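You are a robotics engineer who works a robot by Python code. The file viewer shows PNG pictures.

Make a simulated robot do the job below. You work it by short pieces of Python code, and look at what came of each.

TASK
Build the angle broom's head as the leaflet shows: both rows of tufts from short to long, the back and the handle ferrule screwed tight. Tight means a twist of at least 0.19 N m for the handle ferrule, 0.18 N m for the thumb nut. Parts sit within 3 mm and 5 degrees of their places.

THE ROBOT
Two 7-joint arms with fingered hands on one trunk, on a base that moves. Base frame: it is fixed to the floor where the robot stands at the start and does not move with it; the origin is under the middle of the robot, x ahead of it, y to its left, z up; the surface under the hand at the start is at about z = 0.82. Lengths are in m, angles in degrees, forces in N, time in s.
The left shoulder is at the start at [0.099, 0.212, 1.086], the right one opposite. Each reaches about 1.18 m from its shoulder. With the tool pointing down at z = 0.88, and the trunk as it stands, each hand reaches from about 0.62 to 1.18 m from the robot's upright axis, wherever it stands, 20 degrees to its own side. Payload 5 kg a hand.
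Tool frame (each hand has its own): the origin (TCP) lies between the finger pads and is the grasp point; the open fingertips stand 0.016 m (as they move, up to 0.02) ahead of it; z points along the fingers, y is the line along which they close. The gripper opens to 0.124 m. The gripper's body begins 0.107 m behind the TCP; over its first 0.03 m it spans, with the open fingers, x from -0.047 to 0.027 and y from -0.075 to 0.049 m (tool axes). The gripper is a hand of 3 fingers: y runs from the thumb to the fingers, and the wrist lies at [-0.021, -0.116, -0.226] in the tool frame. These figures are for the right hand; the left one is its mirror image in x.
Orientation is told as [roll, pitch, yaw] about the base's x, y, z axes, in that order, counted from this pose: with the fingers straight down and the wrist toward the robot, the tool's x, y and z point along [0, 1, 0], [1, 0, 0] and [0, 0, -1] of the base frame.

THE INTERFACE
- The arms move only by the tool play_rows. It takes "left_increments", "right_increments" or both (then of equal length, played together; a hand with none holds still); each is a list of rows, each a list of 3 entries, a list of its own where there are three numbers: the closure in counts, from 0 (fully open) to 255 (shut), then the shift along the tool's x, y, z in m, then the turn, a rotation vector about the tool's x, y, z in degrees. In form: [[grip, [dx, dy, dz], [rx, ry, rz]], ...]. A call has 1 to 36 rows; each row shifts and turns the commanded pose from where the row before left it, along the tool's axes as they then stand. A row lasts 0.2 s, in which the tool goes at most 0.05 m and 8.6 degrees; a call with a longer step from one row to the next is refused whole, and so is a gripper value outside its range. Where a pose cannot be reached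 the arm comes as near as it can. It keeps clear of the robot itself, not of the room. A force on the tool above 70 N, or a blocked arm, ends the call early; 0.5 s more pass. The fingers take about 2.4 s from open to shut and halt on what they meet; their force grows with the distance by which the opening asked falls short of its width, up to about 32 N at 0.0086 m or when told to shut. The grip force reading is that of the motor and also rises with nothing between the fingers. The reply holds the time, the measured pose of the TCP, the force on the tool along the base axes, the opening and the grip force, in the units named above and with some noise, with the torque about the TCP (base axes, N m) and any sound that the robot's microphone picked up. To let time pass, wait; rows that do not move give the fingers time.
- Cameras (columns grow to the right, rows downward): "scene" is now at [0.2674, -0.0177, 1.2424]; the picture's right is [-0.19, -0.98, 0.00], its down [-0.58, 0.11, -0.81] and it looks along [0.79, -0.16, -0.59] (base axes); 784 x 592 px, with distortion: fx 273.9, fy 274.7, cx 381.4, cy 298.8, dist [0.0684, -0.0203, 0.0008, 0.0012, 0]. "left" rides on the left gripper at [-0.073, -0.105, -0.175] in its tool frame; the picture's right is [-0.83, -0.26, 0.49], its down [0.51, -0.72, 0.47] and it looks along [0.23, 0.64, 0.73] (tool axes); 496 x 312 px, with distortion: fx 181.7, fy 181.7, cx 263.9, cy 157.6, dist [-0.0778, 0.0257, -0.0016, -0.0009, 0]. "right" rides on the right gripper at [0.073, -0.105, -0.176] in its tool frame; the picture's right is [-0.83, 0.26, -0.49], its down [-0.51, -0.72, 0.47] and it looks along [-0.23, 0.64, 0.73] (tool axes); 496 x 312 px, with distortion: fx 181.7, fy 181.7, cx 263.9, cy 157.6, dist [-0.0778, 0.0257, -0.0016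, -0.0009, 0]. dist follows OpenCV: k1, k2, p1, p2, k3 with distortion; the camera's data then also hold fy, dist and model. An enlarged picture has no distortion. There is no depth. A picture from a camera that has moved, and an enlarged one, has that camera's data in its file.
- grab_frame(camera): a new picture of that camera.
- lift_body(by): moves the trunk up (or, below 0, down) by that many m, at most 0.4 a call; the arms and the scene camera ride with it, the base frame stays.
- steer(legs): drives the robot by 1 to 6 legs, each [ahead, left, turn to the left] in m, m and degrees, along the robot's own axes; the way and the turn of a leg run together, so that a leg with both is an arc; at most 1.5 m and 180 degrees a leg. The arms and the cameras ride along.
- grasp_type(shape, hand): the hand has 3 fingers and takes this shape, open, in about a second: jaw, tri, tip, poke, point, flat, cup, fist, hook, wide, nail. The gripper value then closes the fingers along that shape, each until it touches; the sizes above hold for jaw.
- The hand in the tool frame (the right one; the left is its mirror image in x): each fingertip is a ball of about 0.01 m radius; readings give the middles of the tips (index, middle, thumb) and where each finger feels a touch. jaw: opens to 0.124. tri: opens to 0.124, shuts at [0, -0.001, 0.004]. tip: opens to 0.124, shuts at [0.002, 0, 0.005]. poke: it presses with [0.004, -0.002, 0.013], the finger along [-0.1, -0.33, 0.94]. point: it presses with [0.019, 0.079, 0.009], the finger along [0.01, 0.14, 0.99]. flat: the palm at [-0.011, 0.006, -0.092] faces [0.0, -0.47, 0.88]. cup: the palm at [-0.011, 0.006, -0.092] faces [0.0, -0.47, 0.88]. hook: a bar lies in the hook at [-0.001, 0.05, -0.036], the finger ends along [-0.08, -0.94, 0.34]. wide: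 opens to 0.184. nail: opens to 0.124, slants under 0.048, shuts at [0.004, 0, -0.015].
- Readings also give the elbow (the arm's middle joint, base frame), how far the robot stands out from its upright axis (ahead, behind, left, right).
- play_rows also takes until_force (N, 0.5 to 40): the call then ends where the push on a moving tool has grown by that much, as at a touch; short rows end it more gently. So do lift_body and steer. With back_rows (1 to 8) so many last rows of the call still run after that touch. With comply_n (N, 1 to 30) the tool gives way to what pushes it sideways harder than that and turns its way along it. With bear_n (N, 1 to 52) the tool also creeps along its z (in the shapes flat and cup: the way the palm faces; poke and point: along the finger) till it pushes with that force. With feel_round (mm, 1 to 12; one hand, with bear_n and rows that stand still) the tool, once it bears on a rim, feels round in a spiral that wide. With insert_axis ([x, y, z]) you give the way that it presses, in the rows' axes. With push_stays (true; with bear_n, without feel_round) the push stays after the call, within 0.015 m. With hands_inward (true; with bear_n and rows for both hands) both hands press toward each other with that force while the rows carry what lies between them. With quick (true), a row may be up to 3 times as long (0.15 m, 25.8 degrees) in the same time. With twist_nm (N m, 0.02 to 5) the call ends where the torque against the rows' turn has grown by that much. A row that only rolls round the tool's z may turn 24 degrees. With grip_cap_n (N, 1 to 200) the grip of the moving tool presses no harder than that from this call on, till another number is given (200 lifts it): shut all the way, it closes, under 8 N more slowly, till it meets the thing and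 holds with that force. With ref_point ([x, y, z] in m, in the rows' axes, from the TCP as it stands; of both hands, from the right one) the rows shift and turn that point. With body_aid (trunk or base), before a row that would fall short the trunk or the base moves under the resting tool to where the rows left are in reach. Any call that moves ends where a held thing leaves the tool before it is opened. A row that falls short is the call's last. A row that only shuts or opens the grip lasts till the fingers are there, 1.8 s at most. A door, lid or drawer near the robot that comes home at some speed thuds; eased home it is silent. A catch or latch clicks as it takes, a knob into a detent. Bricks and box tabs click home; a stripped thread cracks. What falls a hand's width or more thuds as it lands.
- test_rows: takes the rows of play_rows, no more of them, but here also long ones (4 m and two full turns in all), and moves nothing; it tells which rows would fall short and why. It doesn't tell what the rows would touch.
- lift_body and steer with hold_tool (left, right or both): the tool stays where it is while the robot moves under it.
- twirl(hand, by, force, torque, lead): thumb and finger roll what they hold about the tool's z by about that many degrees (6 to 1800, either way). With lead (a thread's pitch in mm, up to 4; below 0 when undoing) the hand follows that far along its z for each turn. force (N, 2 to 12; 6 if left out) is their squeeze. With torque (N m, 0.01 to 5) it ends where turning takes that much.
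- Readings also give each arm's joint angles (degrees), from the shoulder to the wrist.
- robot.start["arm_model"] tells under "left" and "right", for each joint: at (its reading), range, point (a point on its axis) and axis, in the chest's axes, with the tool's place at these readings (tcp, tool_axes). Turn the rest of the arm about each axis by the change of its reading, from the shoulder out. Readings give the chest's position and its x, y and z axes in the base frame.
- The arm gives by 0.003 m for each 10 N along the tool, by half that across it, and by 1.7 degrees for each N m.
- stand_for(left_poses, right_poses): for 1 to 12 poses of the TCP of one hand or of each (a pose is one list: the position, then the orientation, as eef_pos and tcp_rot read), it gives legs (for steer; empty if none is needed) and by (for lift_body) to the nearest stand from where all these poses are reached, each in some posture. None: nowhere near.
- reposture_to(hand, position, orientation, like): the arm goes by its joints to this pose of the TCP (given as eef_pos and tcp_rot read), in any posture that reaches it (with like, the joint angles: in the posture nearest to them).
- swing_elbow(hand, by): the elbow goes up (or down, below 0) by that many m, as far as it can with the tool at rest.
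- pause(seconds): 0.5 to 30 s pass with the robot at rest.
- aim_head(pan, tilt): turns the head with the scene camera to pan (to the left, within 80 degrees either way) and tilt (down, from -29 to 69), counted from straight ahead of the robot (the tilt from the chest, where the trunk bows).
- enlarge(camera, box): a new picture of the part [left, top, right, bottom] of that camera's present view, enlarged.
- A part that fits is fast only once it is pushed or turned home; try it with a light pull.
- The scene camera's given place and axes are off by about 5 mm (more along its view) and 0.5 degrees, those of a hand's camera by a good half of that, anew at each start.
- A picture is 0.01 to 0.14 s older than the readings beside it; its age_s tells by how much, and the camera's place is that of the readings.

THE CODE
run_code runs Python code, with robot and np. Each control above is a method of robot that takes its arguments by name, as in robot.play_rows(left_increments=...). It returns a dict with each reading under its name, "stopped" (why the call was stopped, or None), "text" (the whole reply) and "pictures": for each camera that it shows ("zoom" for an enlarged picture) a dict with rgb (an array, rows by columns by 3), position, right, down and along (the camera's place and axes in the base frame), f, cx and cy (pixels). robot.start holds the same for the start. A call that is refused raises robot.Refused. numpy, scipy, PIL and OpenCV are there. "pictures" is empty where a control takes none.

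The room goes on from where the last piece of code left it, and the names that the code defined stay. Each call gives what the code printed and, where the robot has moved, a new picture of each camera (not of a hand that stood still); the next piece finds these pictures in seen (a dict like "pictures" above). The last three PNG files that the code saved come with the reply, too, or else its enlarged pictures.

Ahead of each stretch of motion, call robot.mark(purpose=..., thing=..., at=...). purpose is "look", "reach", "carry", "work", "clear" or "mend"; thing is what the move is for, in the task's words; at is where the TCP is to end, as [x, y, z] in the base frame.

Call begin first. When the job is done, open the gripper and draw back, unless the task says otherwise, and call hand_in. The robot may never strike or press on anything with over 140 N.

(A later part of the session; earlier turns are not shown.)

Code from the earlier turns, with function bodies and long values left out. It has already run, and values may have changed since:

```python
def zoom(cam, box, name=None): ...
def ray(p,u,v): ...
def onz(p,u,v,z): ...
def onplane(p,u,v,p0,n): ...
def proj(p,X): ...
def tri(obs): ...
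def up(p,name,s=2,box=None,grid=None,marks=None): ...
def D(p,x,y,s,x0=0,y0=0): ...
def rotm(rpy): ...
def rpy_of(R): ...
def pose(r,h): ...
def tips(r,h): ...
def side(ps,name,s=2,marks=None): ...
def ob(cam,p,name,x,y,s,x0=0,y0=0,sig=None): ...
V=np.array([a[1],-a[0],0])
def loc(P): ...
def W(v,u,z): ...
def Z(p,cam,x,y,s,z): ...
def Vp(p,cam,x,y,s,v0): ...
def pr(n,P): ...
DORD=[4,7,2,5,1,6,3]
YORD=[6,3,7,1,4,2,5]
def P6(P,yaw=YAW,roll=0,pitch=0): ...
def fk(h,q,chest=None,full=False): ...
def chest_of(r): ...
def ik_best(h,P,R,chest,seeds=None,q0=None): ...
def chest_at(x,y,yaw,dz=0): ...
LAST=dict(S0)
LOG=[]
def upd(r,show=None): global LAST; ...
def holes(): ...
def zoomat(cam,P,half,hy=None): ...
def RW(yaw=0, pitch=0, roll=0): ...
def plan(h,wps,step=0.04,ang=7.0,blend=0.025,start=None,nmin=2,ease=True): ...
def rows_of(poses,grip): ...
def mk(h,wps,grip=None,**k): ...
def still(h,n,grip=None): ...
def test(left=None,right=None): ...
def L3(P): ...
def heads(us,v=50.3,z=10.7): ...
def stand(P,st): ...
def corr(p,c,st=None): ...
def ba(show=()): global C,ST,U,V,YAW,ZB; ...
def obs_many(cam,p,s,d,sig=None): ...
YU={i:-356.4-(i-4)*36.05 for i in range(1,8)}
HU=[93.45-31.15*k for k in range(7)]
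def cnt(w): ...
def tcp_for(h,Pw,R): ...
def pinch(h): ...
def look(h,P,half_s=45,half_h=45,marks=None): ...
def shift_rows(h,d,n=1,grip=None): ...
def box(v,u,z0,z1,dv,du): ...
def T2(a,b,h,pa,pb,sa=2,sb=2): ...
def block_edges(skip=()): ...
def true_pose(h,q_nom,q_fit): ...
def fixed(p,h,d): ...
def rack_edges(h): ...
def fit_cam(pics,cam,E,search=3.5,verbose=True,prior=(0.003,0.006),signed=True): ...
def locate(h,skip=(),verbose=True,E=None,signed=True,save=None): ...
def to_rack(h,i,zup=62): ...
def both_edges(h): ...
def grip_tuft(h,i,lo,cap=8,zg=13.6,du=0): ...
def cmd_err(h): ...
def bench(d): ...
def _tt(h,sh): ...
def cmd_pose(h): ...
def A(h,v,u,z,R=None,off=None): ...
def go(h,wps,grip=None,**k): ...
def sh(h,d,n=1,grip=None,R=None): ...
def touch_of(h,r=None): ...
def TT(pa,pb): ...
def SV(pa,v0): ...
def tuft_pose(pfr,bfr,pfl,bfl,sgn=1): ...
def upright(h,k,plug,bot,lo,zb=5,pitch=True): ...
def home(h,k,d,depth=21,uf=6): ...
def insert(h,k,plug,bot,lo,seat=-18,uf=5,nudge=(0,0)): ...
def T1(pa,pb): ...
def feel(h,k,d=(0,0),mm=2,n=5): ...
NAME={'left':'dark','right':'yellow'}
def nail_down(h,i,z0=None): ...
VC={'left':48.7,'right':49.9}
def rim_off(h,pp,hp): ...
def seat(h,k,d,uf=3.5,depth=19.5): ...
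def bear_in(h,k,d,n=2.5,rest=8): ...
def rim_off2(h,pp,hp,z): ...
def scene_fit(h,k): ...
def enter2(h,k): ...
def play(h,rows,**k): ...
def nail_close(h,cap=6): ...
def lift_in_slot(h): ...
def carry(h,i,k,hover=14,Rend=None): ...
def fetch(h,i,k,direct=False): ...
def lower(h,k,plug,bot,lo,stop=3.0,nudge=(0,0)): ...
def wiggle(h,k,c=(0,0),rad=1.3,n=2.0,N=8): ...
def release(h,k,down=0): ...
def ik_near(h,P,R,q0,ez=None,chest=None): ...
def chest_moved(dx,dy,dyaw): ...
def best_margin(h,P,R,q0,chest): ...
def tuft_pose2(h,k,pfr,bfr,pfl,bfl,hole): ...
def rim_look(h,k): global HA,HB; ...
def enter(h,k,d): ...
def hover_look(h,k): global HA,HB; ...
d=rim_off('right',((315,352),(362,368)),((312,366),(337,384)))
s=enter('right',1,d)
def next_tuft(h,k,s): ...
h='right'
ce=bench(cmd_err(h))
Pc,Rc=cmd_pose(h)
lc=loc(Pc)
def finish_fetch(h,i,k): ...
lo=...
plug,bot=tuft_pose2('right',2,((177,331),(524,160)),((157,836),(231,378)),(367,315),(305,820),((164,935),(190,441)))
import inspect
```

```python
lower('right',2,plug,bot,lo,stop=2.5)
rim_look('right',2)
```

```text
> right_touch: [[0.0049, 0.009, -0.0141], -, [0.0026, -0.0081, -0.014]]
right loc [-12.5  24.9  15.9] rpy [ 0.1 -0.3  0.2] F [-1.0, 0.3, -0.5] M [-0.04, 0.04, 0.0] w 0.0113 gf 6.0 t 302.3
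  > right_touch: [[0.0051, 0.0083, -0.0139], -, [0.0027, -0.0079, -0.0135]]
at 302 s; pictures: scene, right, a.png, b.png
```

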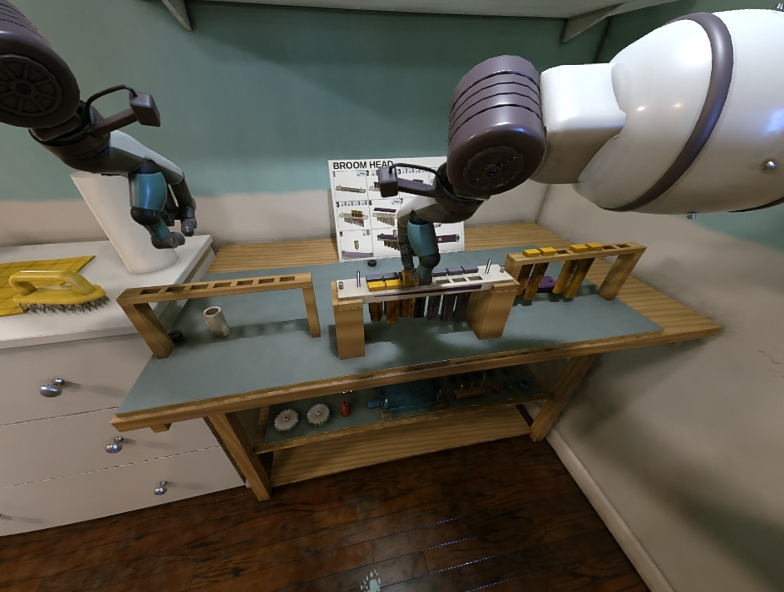

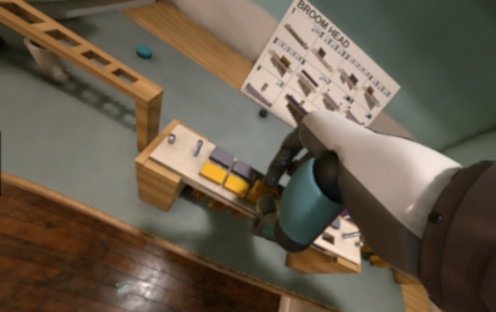

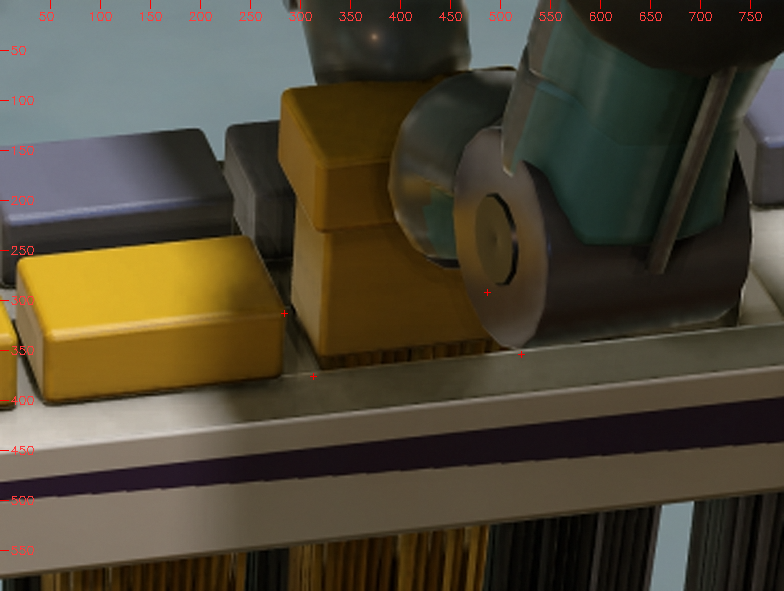

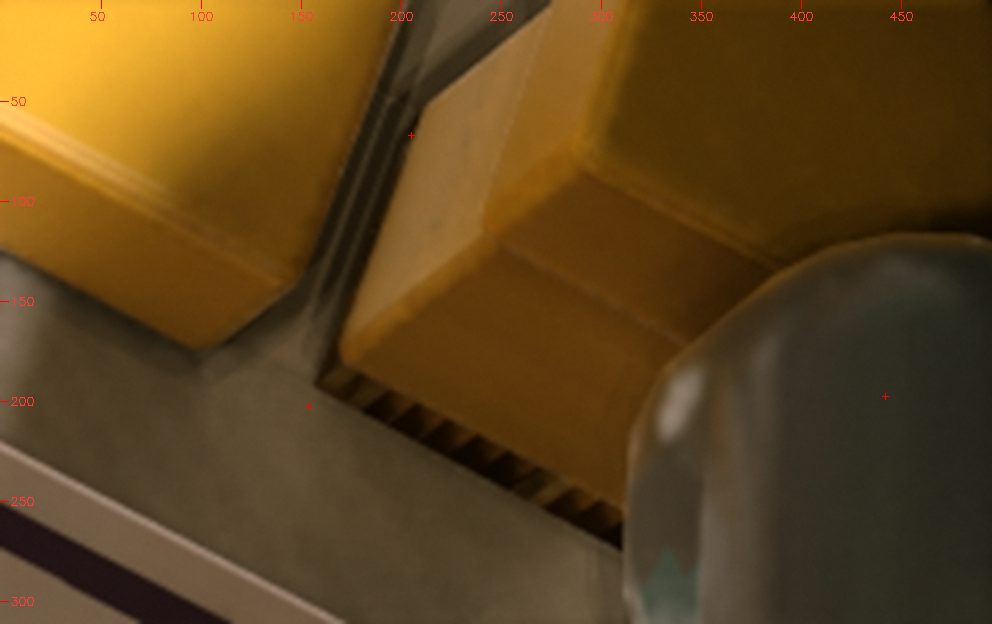

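```python
d=rim_off('right',((325,354),(345,367)),((321,370),(316,385)))
print(d)
```

```text
plug offset [-0.   0.1  1.9] 1.4 1.2
[-0.05  0.1   1.9 ]
at 302 s; pictures: none, as the robot has not moved
```

```python
s=enter('right',2,d)
print(s)
```

```text
cmd-meas [-0.6  0.1  1.3]
right loc [-13.1  25.7  14.5] rpy [ 0.1 -0.4  0.2] F [0.5, 0.4, 1.7] M [0.0, -0.03, 0.0] w 0.0116 gf 6.2 t 303.9
  > right_mean force: [-0.17, 0.12, 2.44]
  > right_touch: [[0.0042, 0.0083, -0.0143], -, [0.0032, -0.008, -0.0133]]
plug in by -0.5
right loc [-12.9  25.   10.7] rpy [ 0.1 -0.4  0.2] F [-0.8, -0.6, -0.1] M [0.03, 0.0, 0.0] w 0.012 gf 6.0 t 306.3
  > right_mean force: [0.0, 0.19, 0.0]
  > right_touch: [[0.005, 0.0089, -0.0144], -, [0.0026, -0.0083, -0.0144]]
sank 3.8
3.2999999999999816
at 306 s; pictures: scene, right
```

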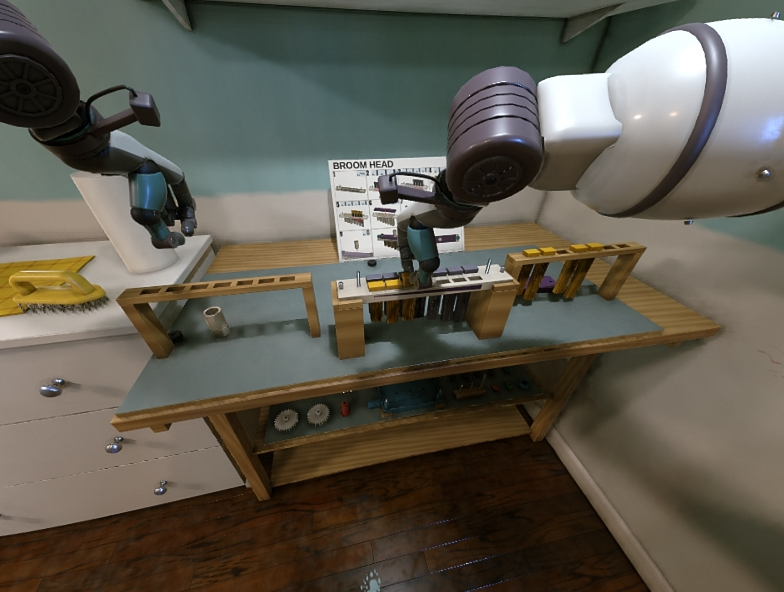

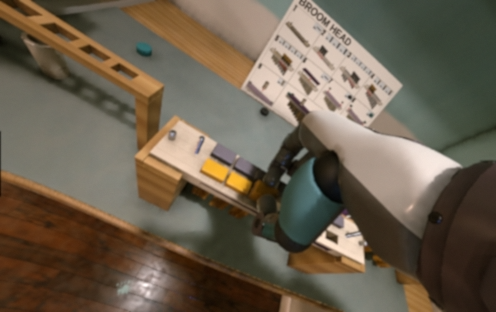

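```python
lo=next_tuft('right',2,s)
```

```text
> right_mean force: [-0.39, 0.36, 0.98]
  > right_touch: [[0.0102, 0.0163, -0.0058], -, -]
right loc [  50.8 -252.2   -3.5] rpy [ 0.1 -0.2  0.2] F [0.1, -2.1, 0.8] M [0.07, -0.02, -0.01] w 0.0213 gf 0.0 t 313.0
STOPPED: stopped in row 8 (right hand): the force on the tool changed by as much as was asked; the commanded pose now lies on the row's line, as far along as the tool got
  > right_touch: [[-0.0021, 0.0144, -0.0063], -, [-0.0025, -0.0127, -0.0063]]
right loc [  50.3 -253.8   -4.8] rpy [ 0.1 -0.2  0.2] F [2.5, -0.5, 0.6] M [-0.02, 0.03, 0.05] w 0.0187 gf 5.8 t 314.8
STOPPED: stopped in row 3 (right hand): the held thing left the tool; the commanded pose is now the measured one
  > right_mean force: [2.23, -1.14, 2.38]
  > right_touch: [[-0.0005, 0.0128, -0.0065], -, [0.0036, -0.0095, -0.0167]]
grip?
at 315 s; pictures: scene, right
```

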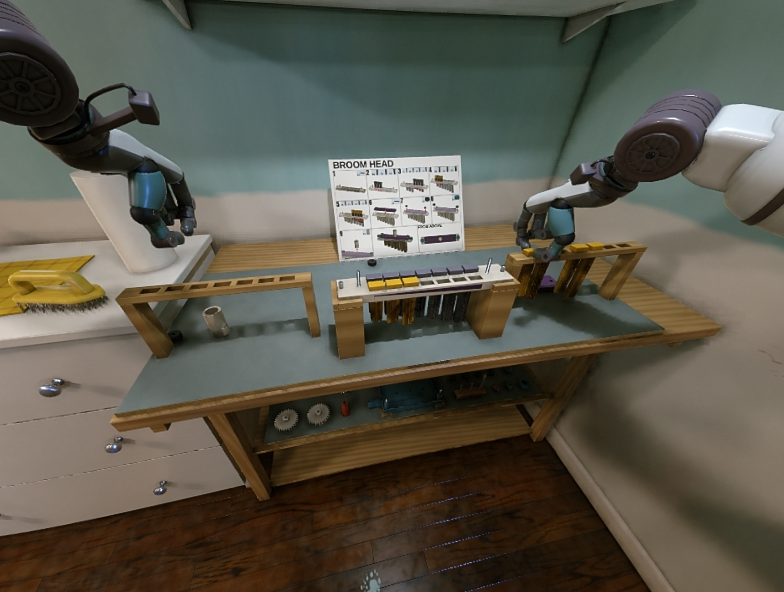

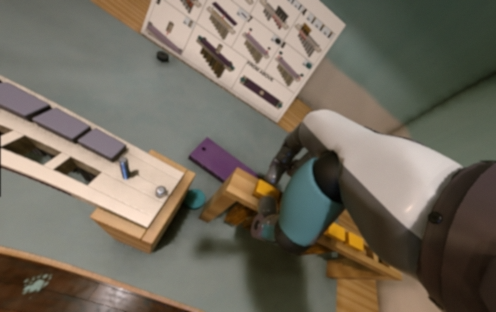

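```python
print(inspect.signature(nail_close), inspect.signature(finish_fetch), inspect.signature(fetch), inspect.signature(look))
import dis
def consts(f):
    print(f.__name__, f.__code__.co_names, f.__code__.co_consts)
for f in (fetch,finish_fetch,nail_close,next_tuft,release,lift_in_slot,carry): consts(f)
print(cmd_err('right'), L3(pose(LAST,'right')[0]) if False else '')
print(VC, YU)
look('right',W(50,-250,5),30,60)
```

```text
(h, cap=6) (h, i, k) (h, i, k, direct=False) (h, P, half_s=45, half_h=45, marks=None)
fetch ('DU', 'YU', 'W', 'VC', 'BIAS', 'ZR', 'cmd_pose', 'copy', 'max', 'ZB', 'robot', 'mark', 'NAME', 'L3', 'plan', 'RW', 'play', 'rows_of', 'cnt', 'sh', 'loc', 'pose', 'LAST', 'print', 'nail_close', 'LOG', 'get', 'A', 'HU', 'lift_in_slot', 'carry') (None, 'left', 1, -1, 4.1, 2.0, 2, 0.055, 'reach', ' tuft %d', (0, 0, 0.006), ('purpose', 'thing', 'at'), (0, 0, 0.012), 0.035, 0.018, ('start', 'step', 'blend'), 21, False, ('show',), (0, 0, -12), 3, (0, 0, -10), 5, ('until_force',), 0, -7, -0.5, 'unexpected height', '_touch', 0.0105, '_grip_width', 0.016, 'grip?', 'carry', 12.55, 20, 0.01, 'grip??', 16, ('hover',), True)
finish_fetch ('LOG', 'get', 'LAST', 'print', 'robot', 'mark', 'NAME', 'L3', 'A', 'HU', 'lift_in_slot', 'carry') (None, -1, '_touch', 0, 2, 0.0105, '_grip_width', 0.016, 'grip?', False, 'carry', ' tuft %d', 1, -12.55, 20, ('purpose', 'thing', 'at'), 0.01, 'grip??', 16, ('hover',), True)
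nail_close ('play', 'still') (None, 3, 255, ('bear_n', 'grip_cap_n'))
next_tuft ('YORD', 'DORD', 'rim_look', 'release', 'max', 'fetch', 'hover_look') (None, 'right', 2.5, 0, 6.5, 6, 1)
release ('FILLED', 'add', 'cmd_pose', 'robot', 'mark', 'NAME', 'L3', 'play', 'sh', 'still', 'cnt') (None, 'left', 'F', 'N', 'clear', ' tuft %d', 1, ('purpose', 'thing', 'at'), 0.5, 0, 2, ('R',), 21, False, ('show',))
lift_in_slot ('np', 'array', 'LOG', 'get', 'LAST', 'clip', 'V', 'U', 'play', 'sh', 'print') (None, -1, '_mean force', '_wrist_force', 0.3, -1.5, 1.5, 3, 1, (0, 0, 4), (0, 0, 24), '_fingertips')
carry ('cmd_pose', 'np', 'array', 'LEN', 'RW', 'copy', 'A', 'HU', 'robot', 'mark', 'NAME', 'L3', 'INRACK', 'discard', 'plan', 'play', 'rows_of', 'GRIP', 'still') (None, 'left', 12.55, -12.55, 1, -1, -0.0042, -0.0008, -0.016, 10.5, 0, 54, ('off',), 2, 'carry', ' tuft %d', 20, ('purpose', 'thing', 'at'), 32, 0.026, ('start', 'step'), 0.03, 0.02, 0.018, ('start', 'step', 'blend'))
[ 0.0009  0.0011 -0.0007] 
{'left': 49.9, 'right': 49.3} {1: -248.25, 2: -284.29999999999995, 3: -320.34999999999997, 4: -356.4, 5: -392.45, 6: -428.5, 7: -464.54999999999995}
at 315 s; pictures: scene, a.png, b.png
```

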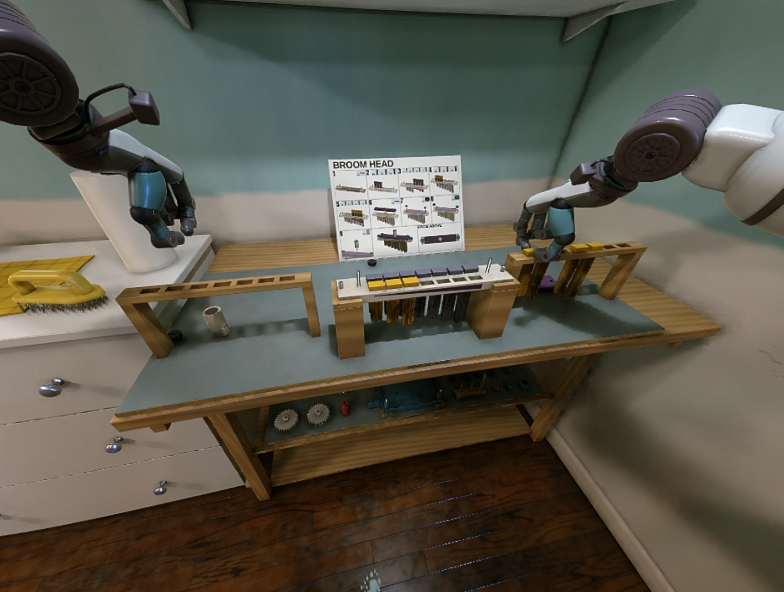

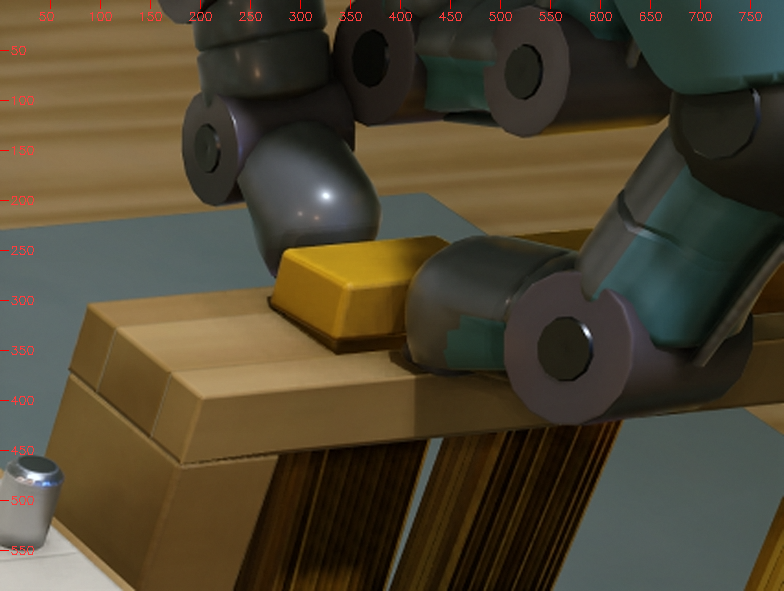

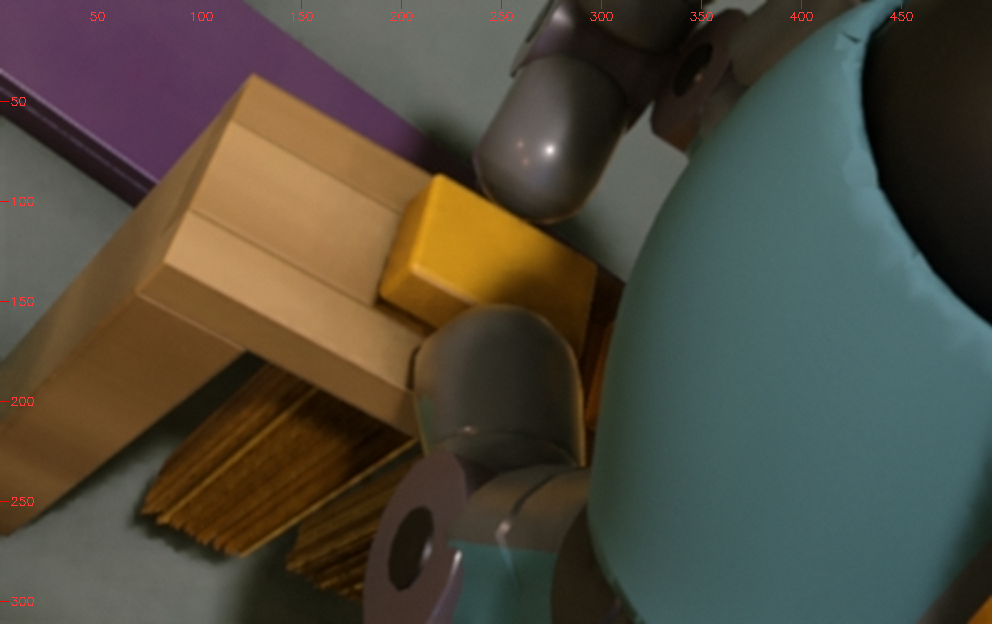

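```python
h='right'
P,R=cmd_pose(h)[:2]
robot.mark(purpose='mend',thing='yellow tuft 4',at=L3(P+0.0*V))
play(h,sh(h,(0,0,3),2,cnt(21))+[] ,show=False) if False else None
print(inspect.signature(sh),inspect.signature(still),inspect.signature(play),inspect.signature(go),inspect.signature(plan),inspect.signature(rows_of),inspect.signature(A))
print(loc(P))
```

```text
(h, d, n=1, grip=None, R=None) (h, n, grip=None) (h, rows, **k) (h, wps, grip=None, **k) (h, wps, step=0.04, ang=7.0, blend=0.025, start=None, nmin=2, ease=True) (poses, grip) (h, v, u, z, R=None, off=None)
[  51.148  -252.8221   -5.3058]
at 315 s; pictures: scene
```

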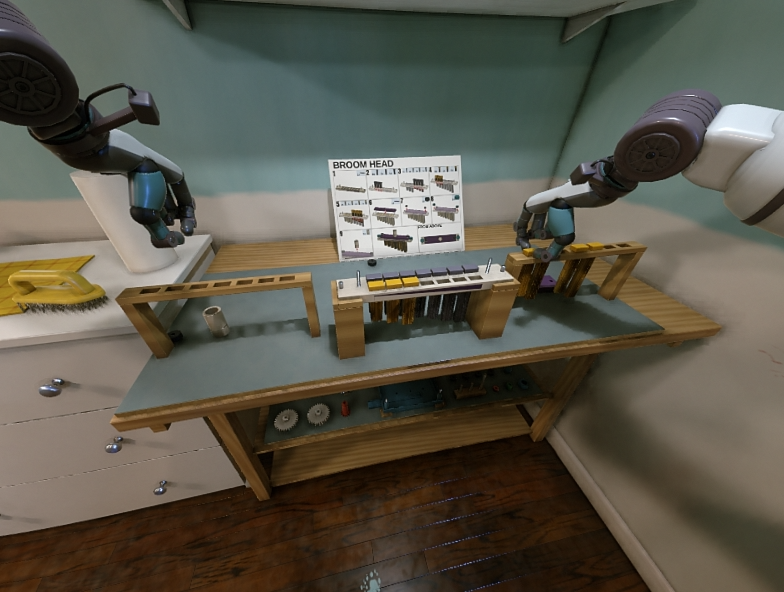

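```python
h='right'
robot.mark(purpose='mend',thing='yellow tuft 4',at=L3(W(48.6,-252,-4)))
play(h,still(h,1,cnt(21)),show=False)
play(h,sh(h,(0,0,6),2),show=False)
play(h,sh(h,(-2.8,0.6,0),1),show=False)
play(h,sh(h,(0,0,-10),5),until_force=2)
nail_close(h)
look('right',W(50,-250,5),30,60)
```

```text
> right_mean force: [0.73, -0.36, 0.93]
  > right_touch: [-, -, [0.003, -0.0131, -0.013]]
right loc [  49.7 -251.8   -4.3] rpy [ 0.1 -0.3  0.2] F [1.0, -0.1, 0.7] M [0.01, 0.01, 0.01] w 0.0219 gf 0.1 t 318.4
STOPPED: stopped in row 5 (right hand): the force on the tool changed by as much as was asked; the commanded pose now lies on the row's line, as far along as the tool got
  > right_touch: [[0.0084, 0.0142, -0.0053], -, -]
right loc [  49.  -251.8   -4.6] rpy [ 0.1 -0.3  0.2] F [0.3, -0.7, 4.0] M [0.06, -0.02, -0.02] w 0.0151 gf 6.1 t 321.1
  > right_mean force: [0.07, -0.59, 3.55]
  > right_touch: [[0.0076, 0.0108, -0.0116], -, [0.0033, -0.0067, -0.0161]]
at 321 s; pictures: scene, right, a.png, b.png
```

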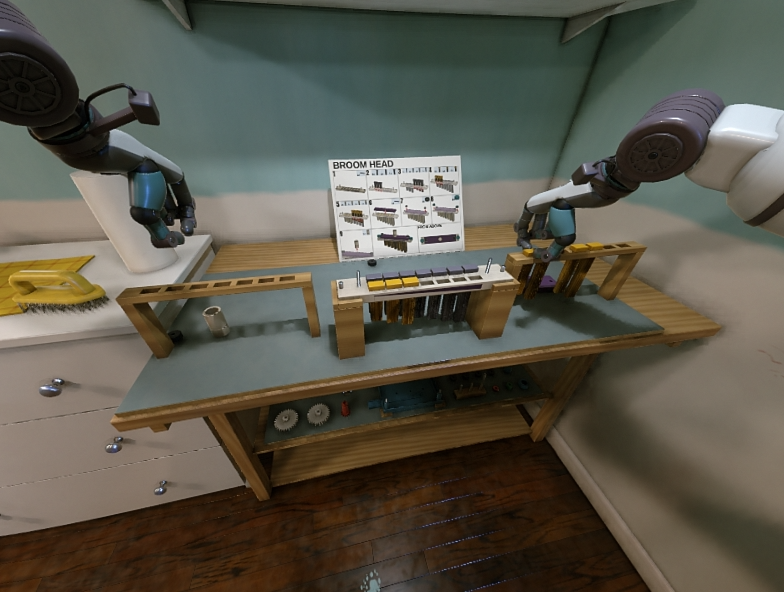

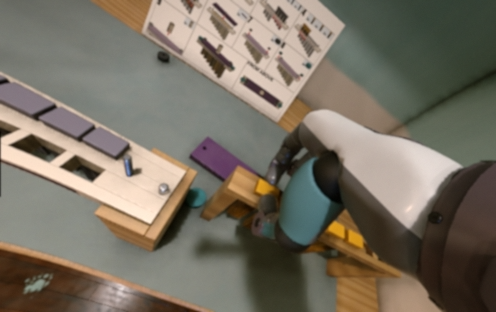

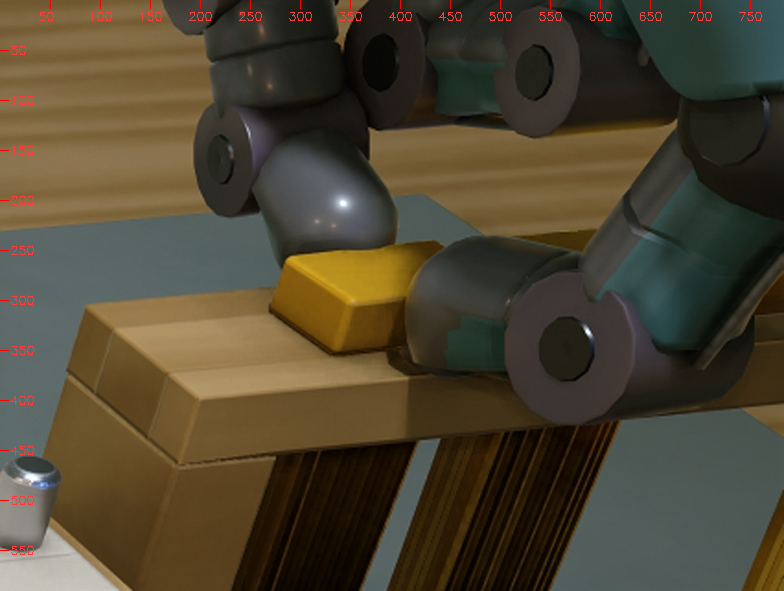

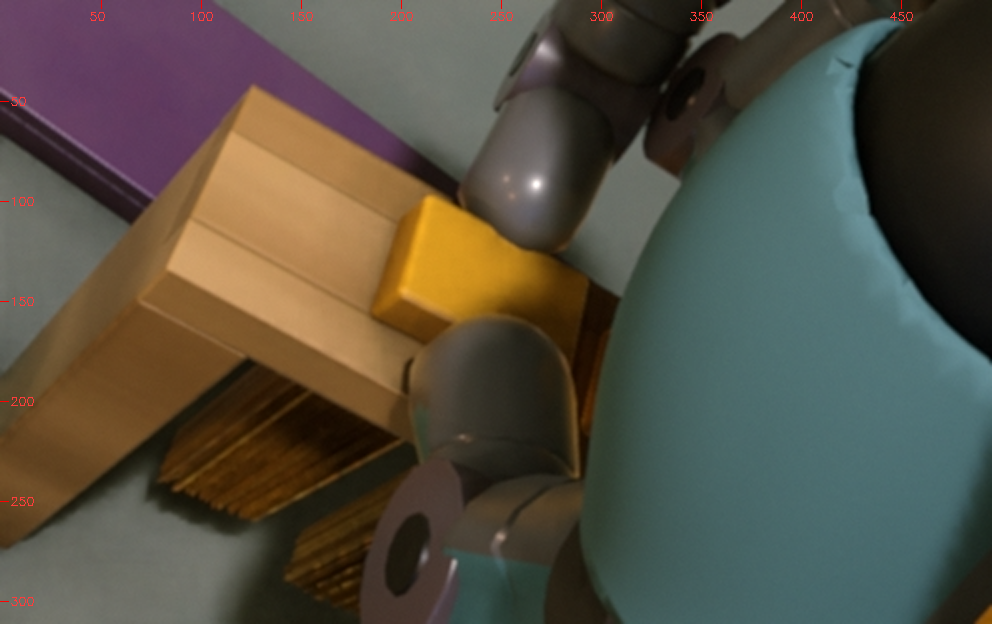

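```python
ok=finish_fetch('right',1,3)
print(ok)
if ok: lo=hover_look('right',3)
```

```text
right loc [  48.  -250.5   25.8] rpy [ 0.1 -0.2  0.2] F [0.0, 0.6, 0.3] M [-0.06, -0.02, -0.01] w 0.0134 gf 5.8 t 322.5
  > right_touch: [[0.0055, 0.0103, -0.0137], -, [0.003, -0.0075, -0.0155]]
[[0.0048, 0.0188, -0.0141], [-0.0114, -0.0031, -0.0716], [0.0023, -0.0149, -0.0167]]
right loc [-12.5  -5.6 107.2] rpy [ 0.1 -0.2  0.2] F [0.7, 0.3, -0.4] M [0.01, -0.02, 0.0] w 0.0133 gf 5.9 t 326.8
  > right_touch: [[0.0049, 0.0107, -0.0131], -, [0.0032, -0.0067, -0.0148]]
True
at 327 s; pictures: scene, right, a.png, b.png
```

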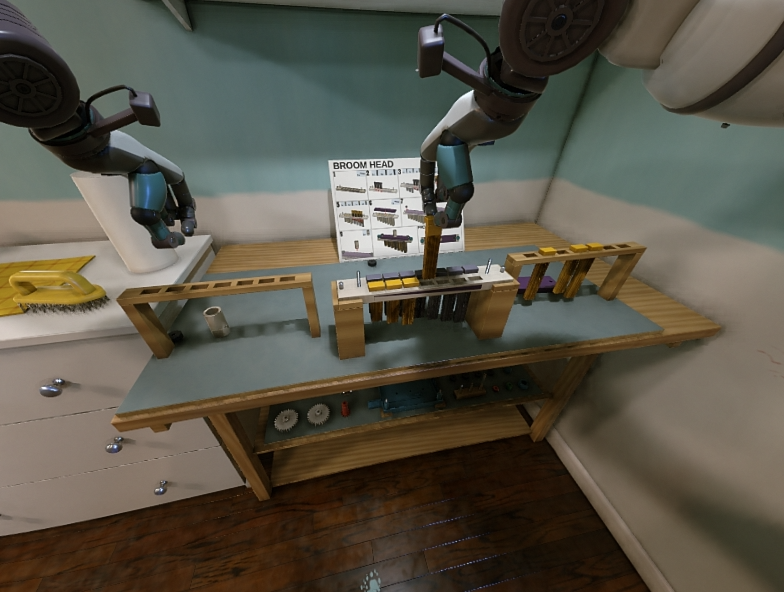

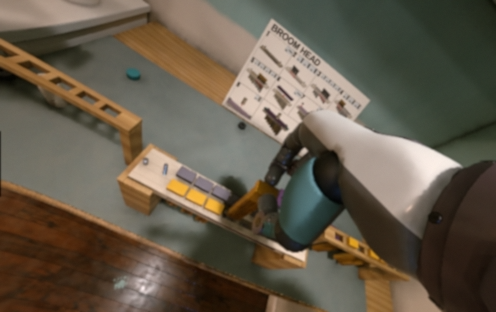

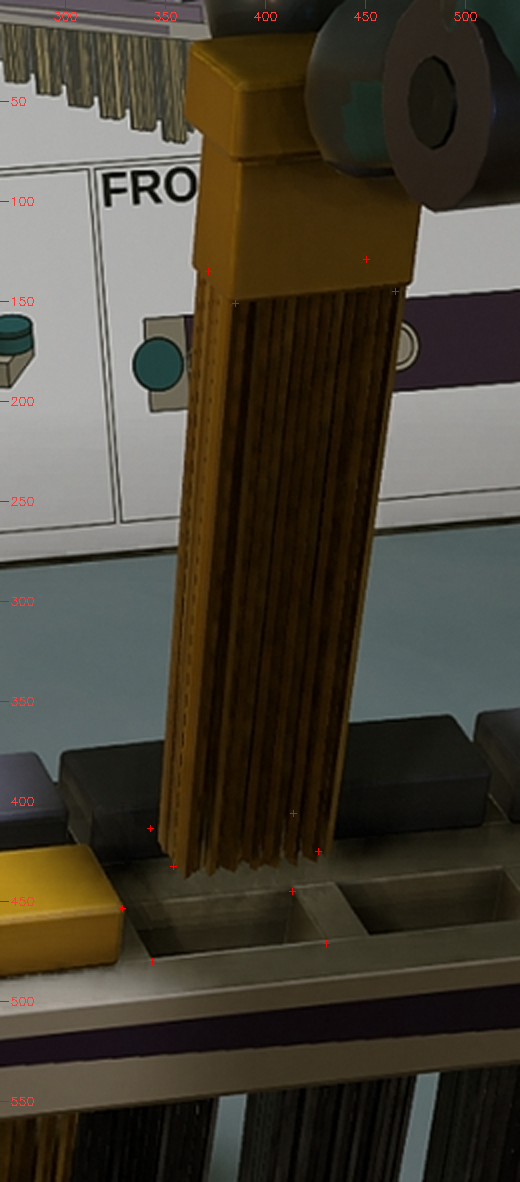

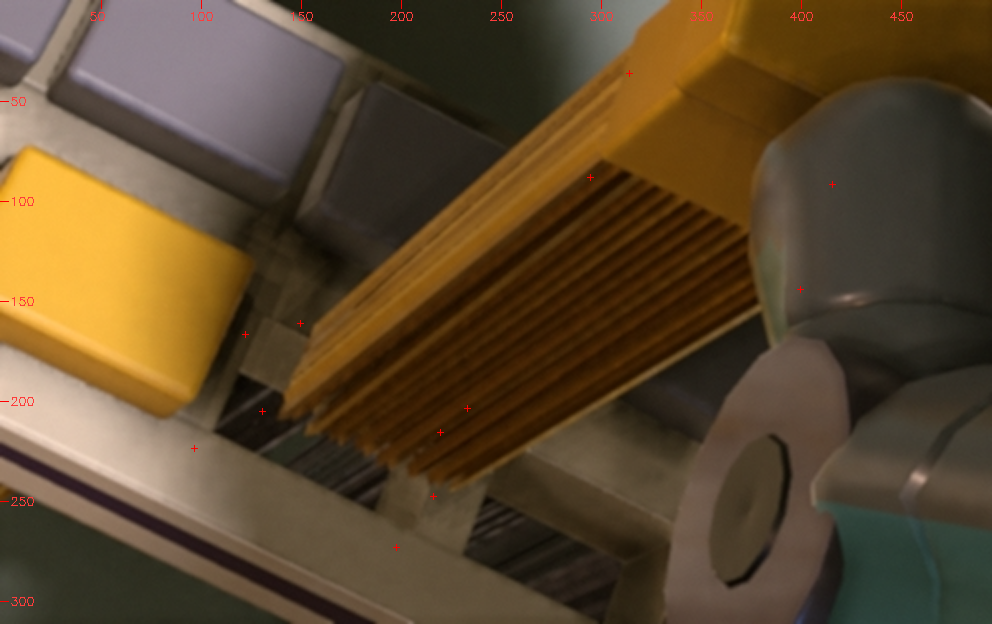

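```python
plug,bot=tuft_pose2('right',3,((232,301),(602,158)),((184,872),(283,416)),(412,282),(332,857),((152,958),(214,441)))
print(plug,bot)
```

```text
hole corner off [ 2.1 -1.4 -1. ] 1.2
plug [-9.1  -1.75 93.25] bot [-11.4  -2.6  11.8] err 0.0 0.6 roll -0.6 pitch -1.6 w 22.9 20.6
[-11.25  -0.4   94.25] [-13.55  -1.25  12.8 ]
at 327 s; pictures: none, as the robot has not moved
```

```python
lower('right',3,plug,bot,lo,stop=2.5)
rim_look('right',3)
```

```text
> right_touch: [[0.0043, 0.0099, -0.0155], -, [0.0035, -0.0082, -0.0137]]
right loc [-14.2  -5.   15.3] rpy [ 0.9 -1.8  0.2] F [-0.2, 0.0, -0.1] M [-0.03, 0.0, -0.02] w 0.0134 gf 6.5 t 330.1
  > right_touch: [[0.0048, 0.0099, -0.0142], -, [0.0016, -0.006, -0.0137]]
at 330 s; pictures: scene, right, a.png, b.png
```

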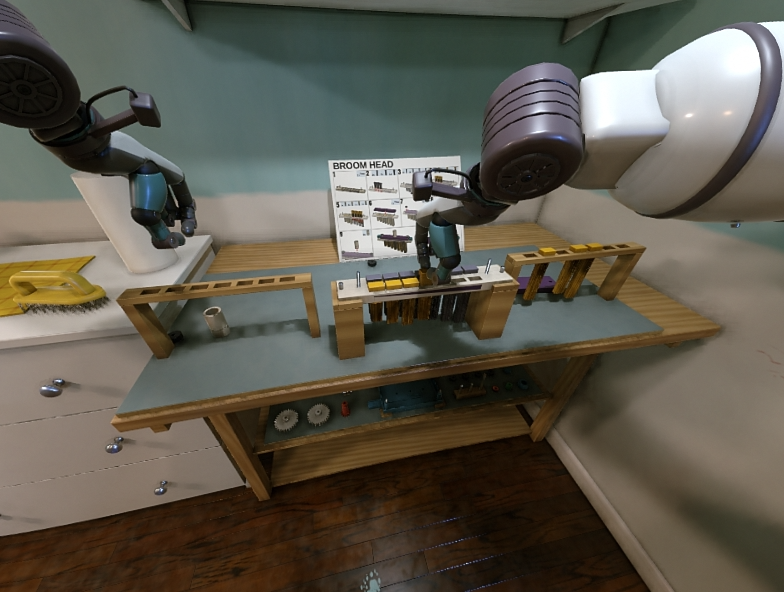

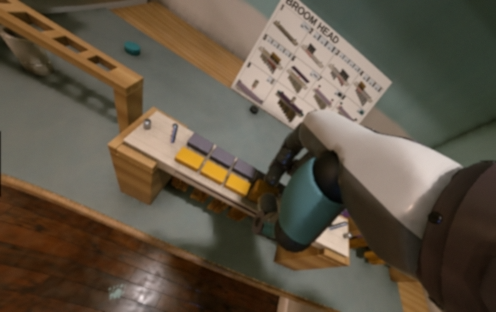

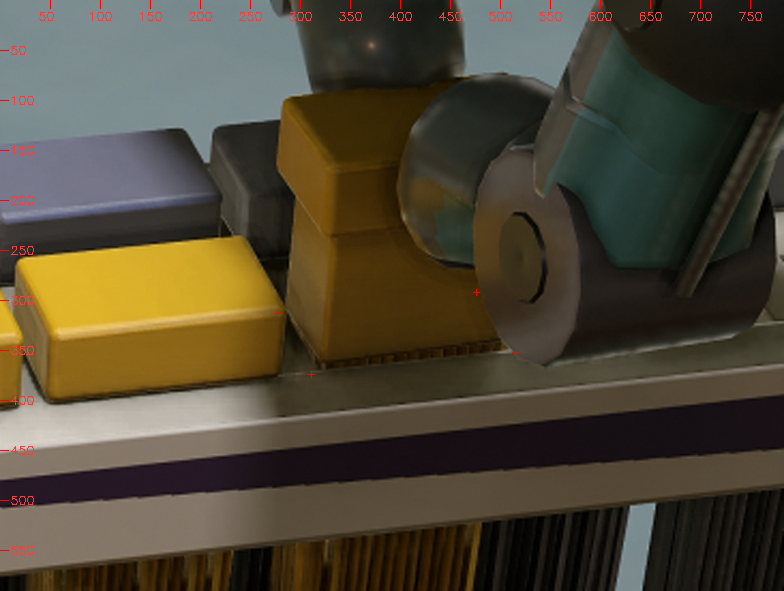

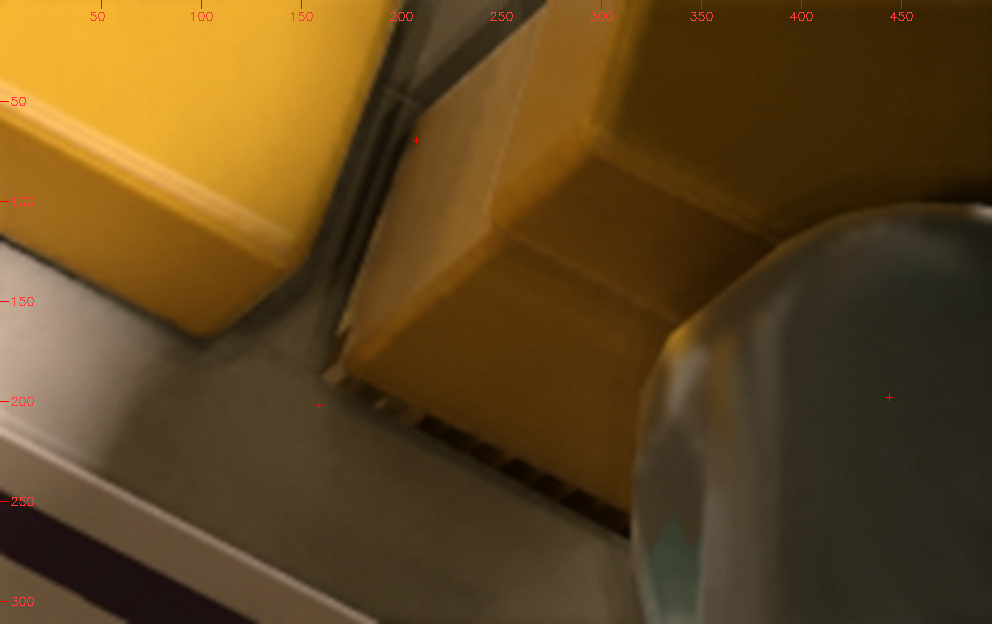

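```python
d=rim_off('right',((323,361),(348,372)),((318,370),(319,378)))
print(d)
if abs(d[0])<1.5 and abs(d[1])<1.5:
    s=enter('right',3,d); print(s)
```

```text
plug offset [-0.1 -0.3  0.9] 1.4 1.4
[-0.05 -0.3   0.9 ]
cmd-meas [ 0.4 -0.2 -0.4]
right loc [-14.6  -5.8  14.1] rpy [ 0.9 -1.9  0.2] F [-0.6, 0.1, 1.3] M [0.01, 0.02, 0.05] w 0.0141 gf 6.3 t 331.5
  > right_mean force: [-0.28, 0.15, 2.32]
  > right_touch: [[0.0056, 0.0105, -0.0148], -, [0.0028, -0.0073, -0.0149]]
plug in by 0.3
right loc [-16.   -3.6   7.5] rpy [ 0.9 -1.8  0.2] F [0.2, -0.5, 0.2] M [0.0, -0.05, 0.02] w 0.0137 gf 6.1 t 334.0
  > right_mean force: [-0.11, -0.29, -0.15]
  > right_touch: [[0.0046, 0.0105, -0.0143], -, [0.002, -0.0066, -0.0141]]
sank 6.6
6.900000000000029
at 334 s; pictures: scene, right
```

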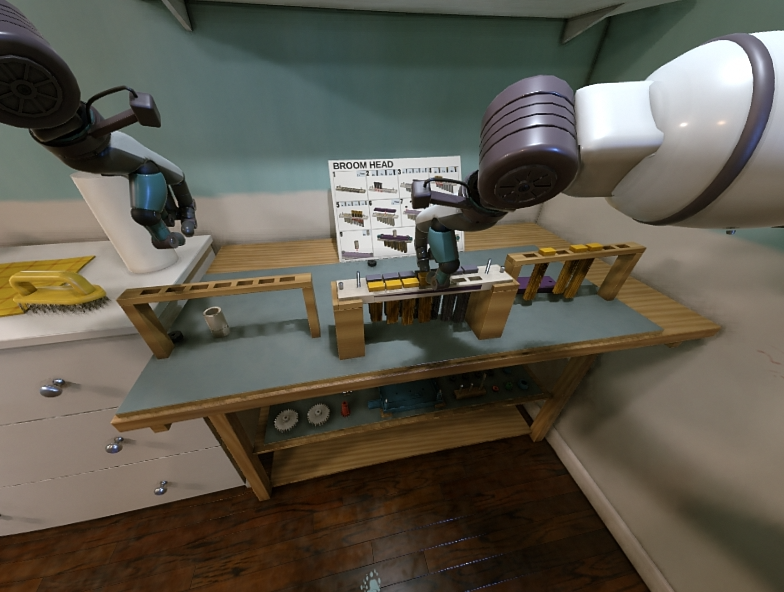

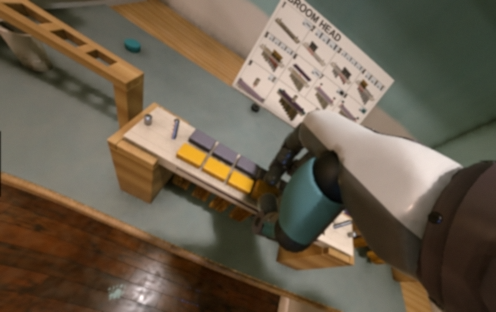

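```python
VC['right']=48.0
lo=next_tuft('right',3,s)
```

```text
> right_mean force: [0.23, -0.22, 0.06]
right loc [  47.2 -360.8   -2.8] rpy [ 0.1  0.1 -0.1] F [1.4, -0.3, 1.4] M [0.02, 0.01, 0.02] w 0.0209 gf 0.1 t 340.9
STOPPED: stopped in row 8 (right hand): the force on the tool changed by as much as was asked; the commanded pose now lies on the row's line, as far along as the tool got
  > right_touch: [[0.0102, 0.0149, -0.0036], -, -]
right loc [  48.3 -360.2   -3.7] rpy [ 0.1  0.1 -0.1] F [0.4, -1.2, 2.9] M [0.05, 0.01, -0.01] w 0.0126 gf 6.0 t 342.6
  > right_mean force: [0.53, -0.96, 3.89]
  > right_touch: [[0.0063, 0.0084, -0.0116], -, [0.0035, -0.0082, -0.0158]]
right loc [  48.2 -359.8   26.4] rpy [ 0.1  0.1 -0.1] F [0.6, 0.0, 0.0] M [-0.02, 0.01, 0.03] w 0.0119 gf 5.8 t 344.0
  > right_touch: [[0.0054, 0.0084, -0.0126], -, [0.0038, -0.0086, -0.0135]]
[[0.0062, 0.015, -0.0142], [-0.0114, -0.0026, -0.0703], [0.0037, -0.0184, -0.0176]]
right loc [-12.3 -35.7 119.2] rpy [ 0.1  0.1 -0.1] F [-0.7, -0.4, 0.2] M [-0.04, 0.01, 0.02] w 0.0119 gf 6.0 t 348.6
  > right_touch: [[0.0046, 0.0079, -0.0133], -, [0.0039, -0.0096, -0.0147]]
at 349 s; pictures: scene, right, a.png, b.png
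```

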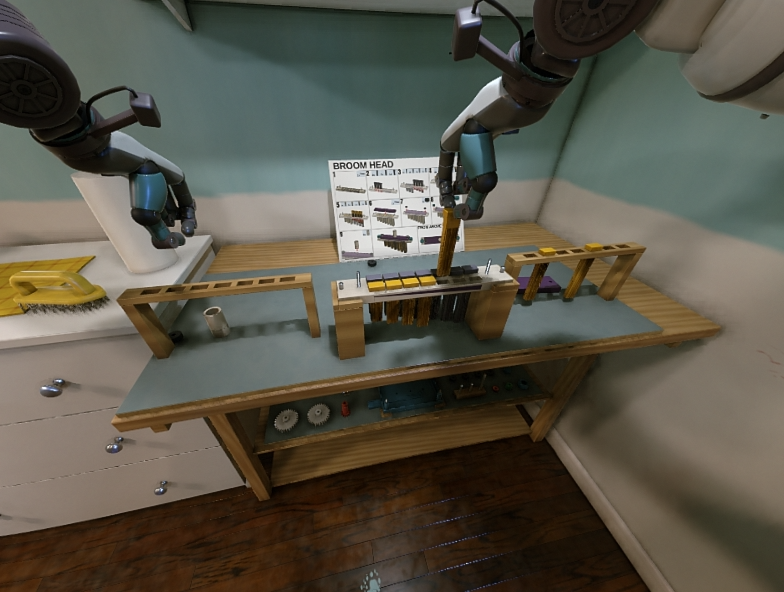

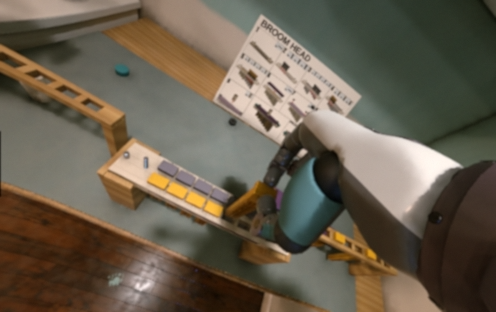

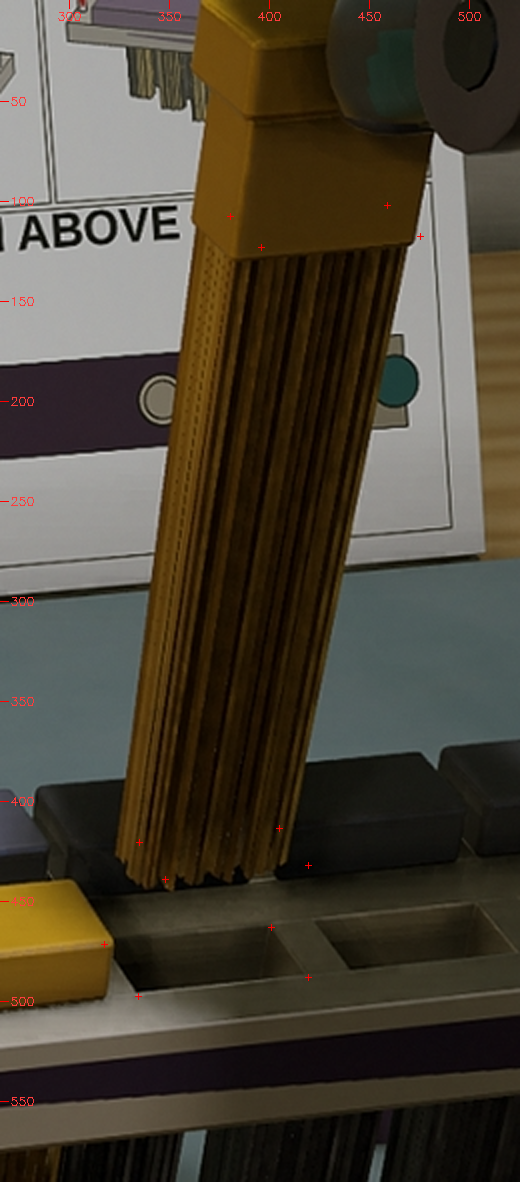

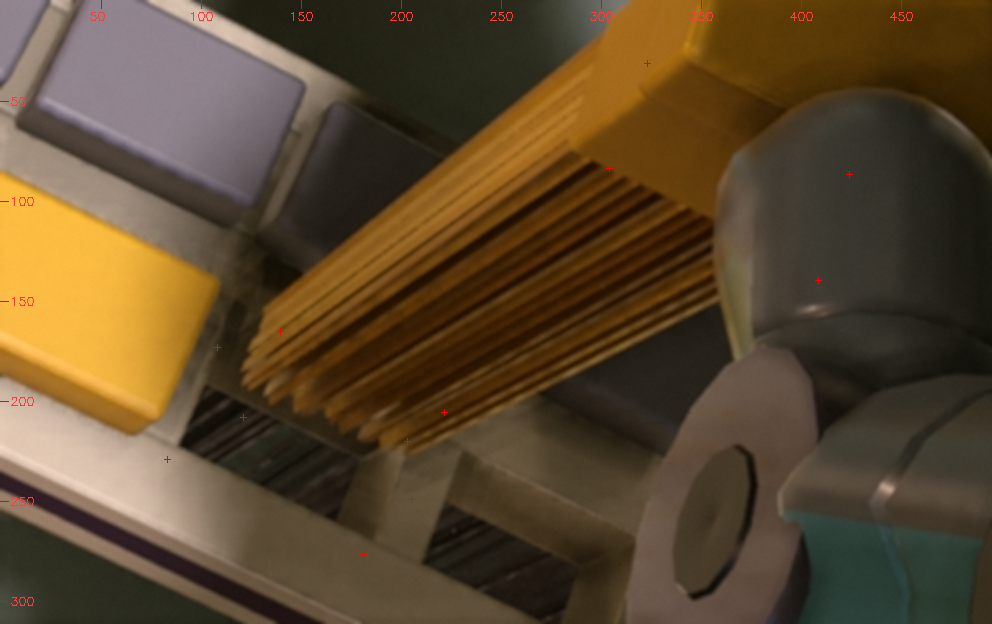

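```python
plug,bot=tuft_pose2('right',4,((233,260),(571,146)),((142,886),(245,388)),(413,242),(287,868),((137,991),(179,446)))
print(plug,bot)
```

```text
hole corner off [ 2.1 -0.7 -0.7] 0.2
plug [-10.4 -29.5 104.6] bot [ -8.5 -30.4  14.1] err 0.2 1.0 roll -0.6 pitch 1.2 w 23.2 20.4
[-12.45 -28.8  105.3 ] [-10.55 -29.7   14.8 ]
at 349 s; pictures: none, as the robot has not moved
```

```python
lower('right',4,plug,bot,lo,stop=2.5)
rim_look('right',4)
```

```text
> right_touch: [[0.0053, 0.0082, -0.0139], -, [0.0042, -0.0093, -0.0141]]
right loc [-12.  -38.   16.7] rpy [ 0.7  0.9 -0.1] F [-0.2, 0.0, 0.8] M [-0.01, -0.01, 0.02] w 0.0119 gf 5.7 t 352.2
  > right_touch: [[0.0052, 0.0076, -0.0134], -, [0.0035, -0.0087, -0.0136]]
at 352 s; pictures: scene, right, a.png, b.png
```

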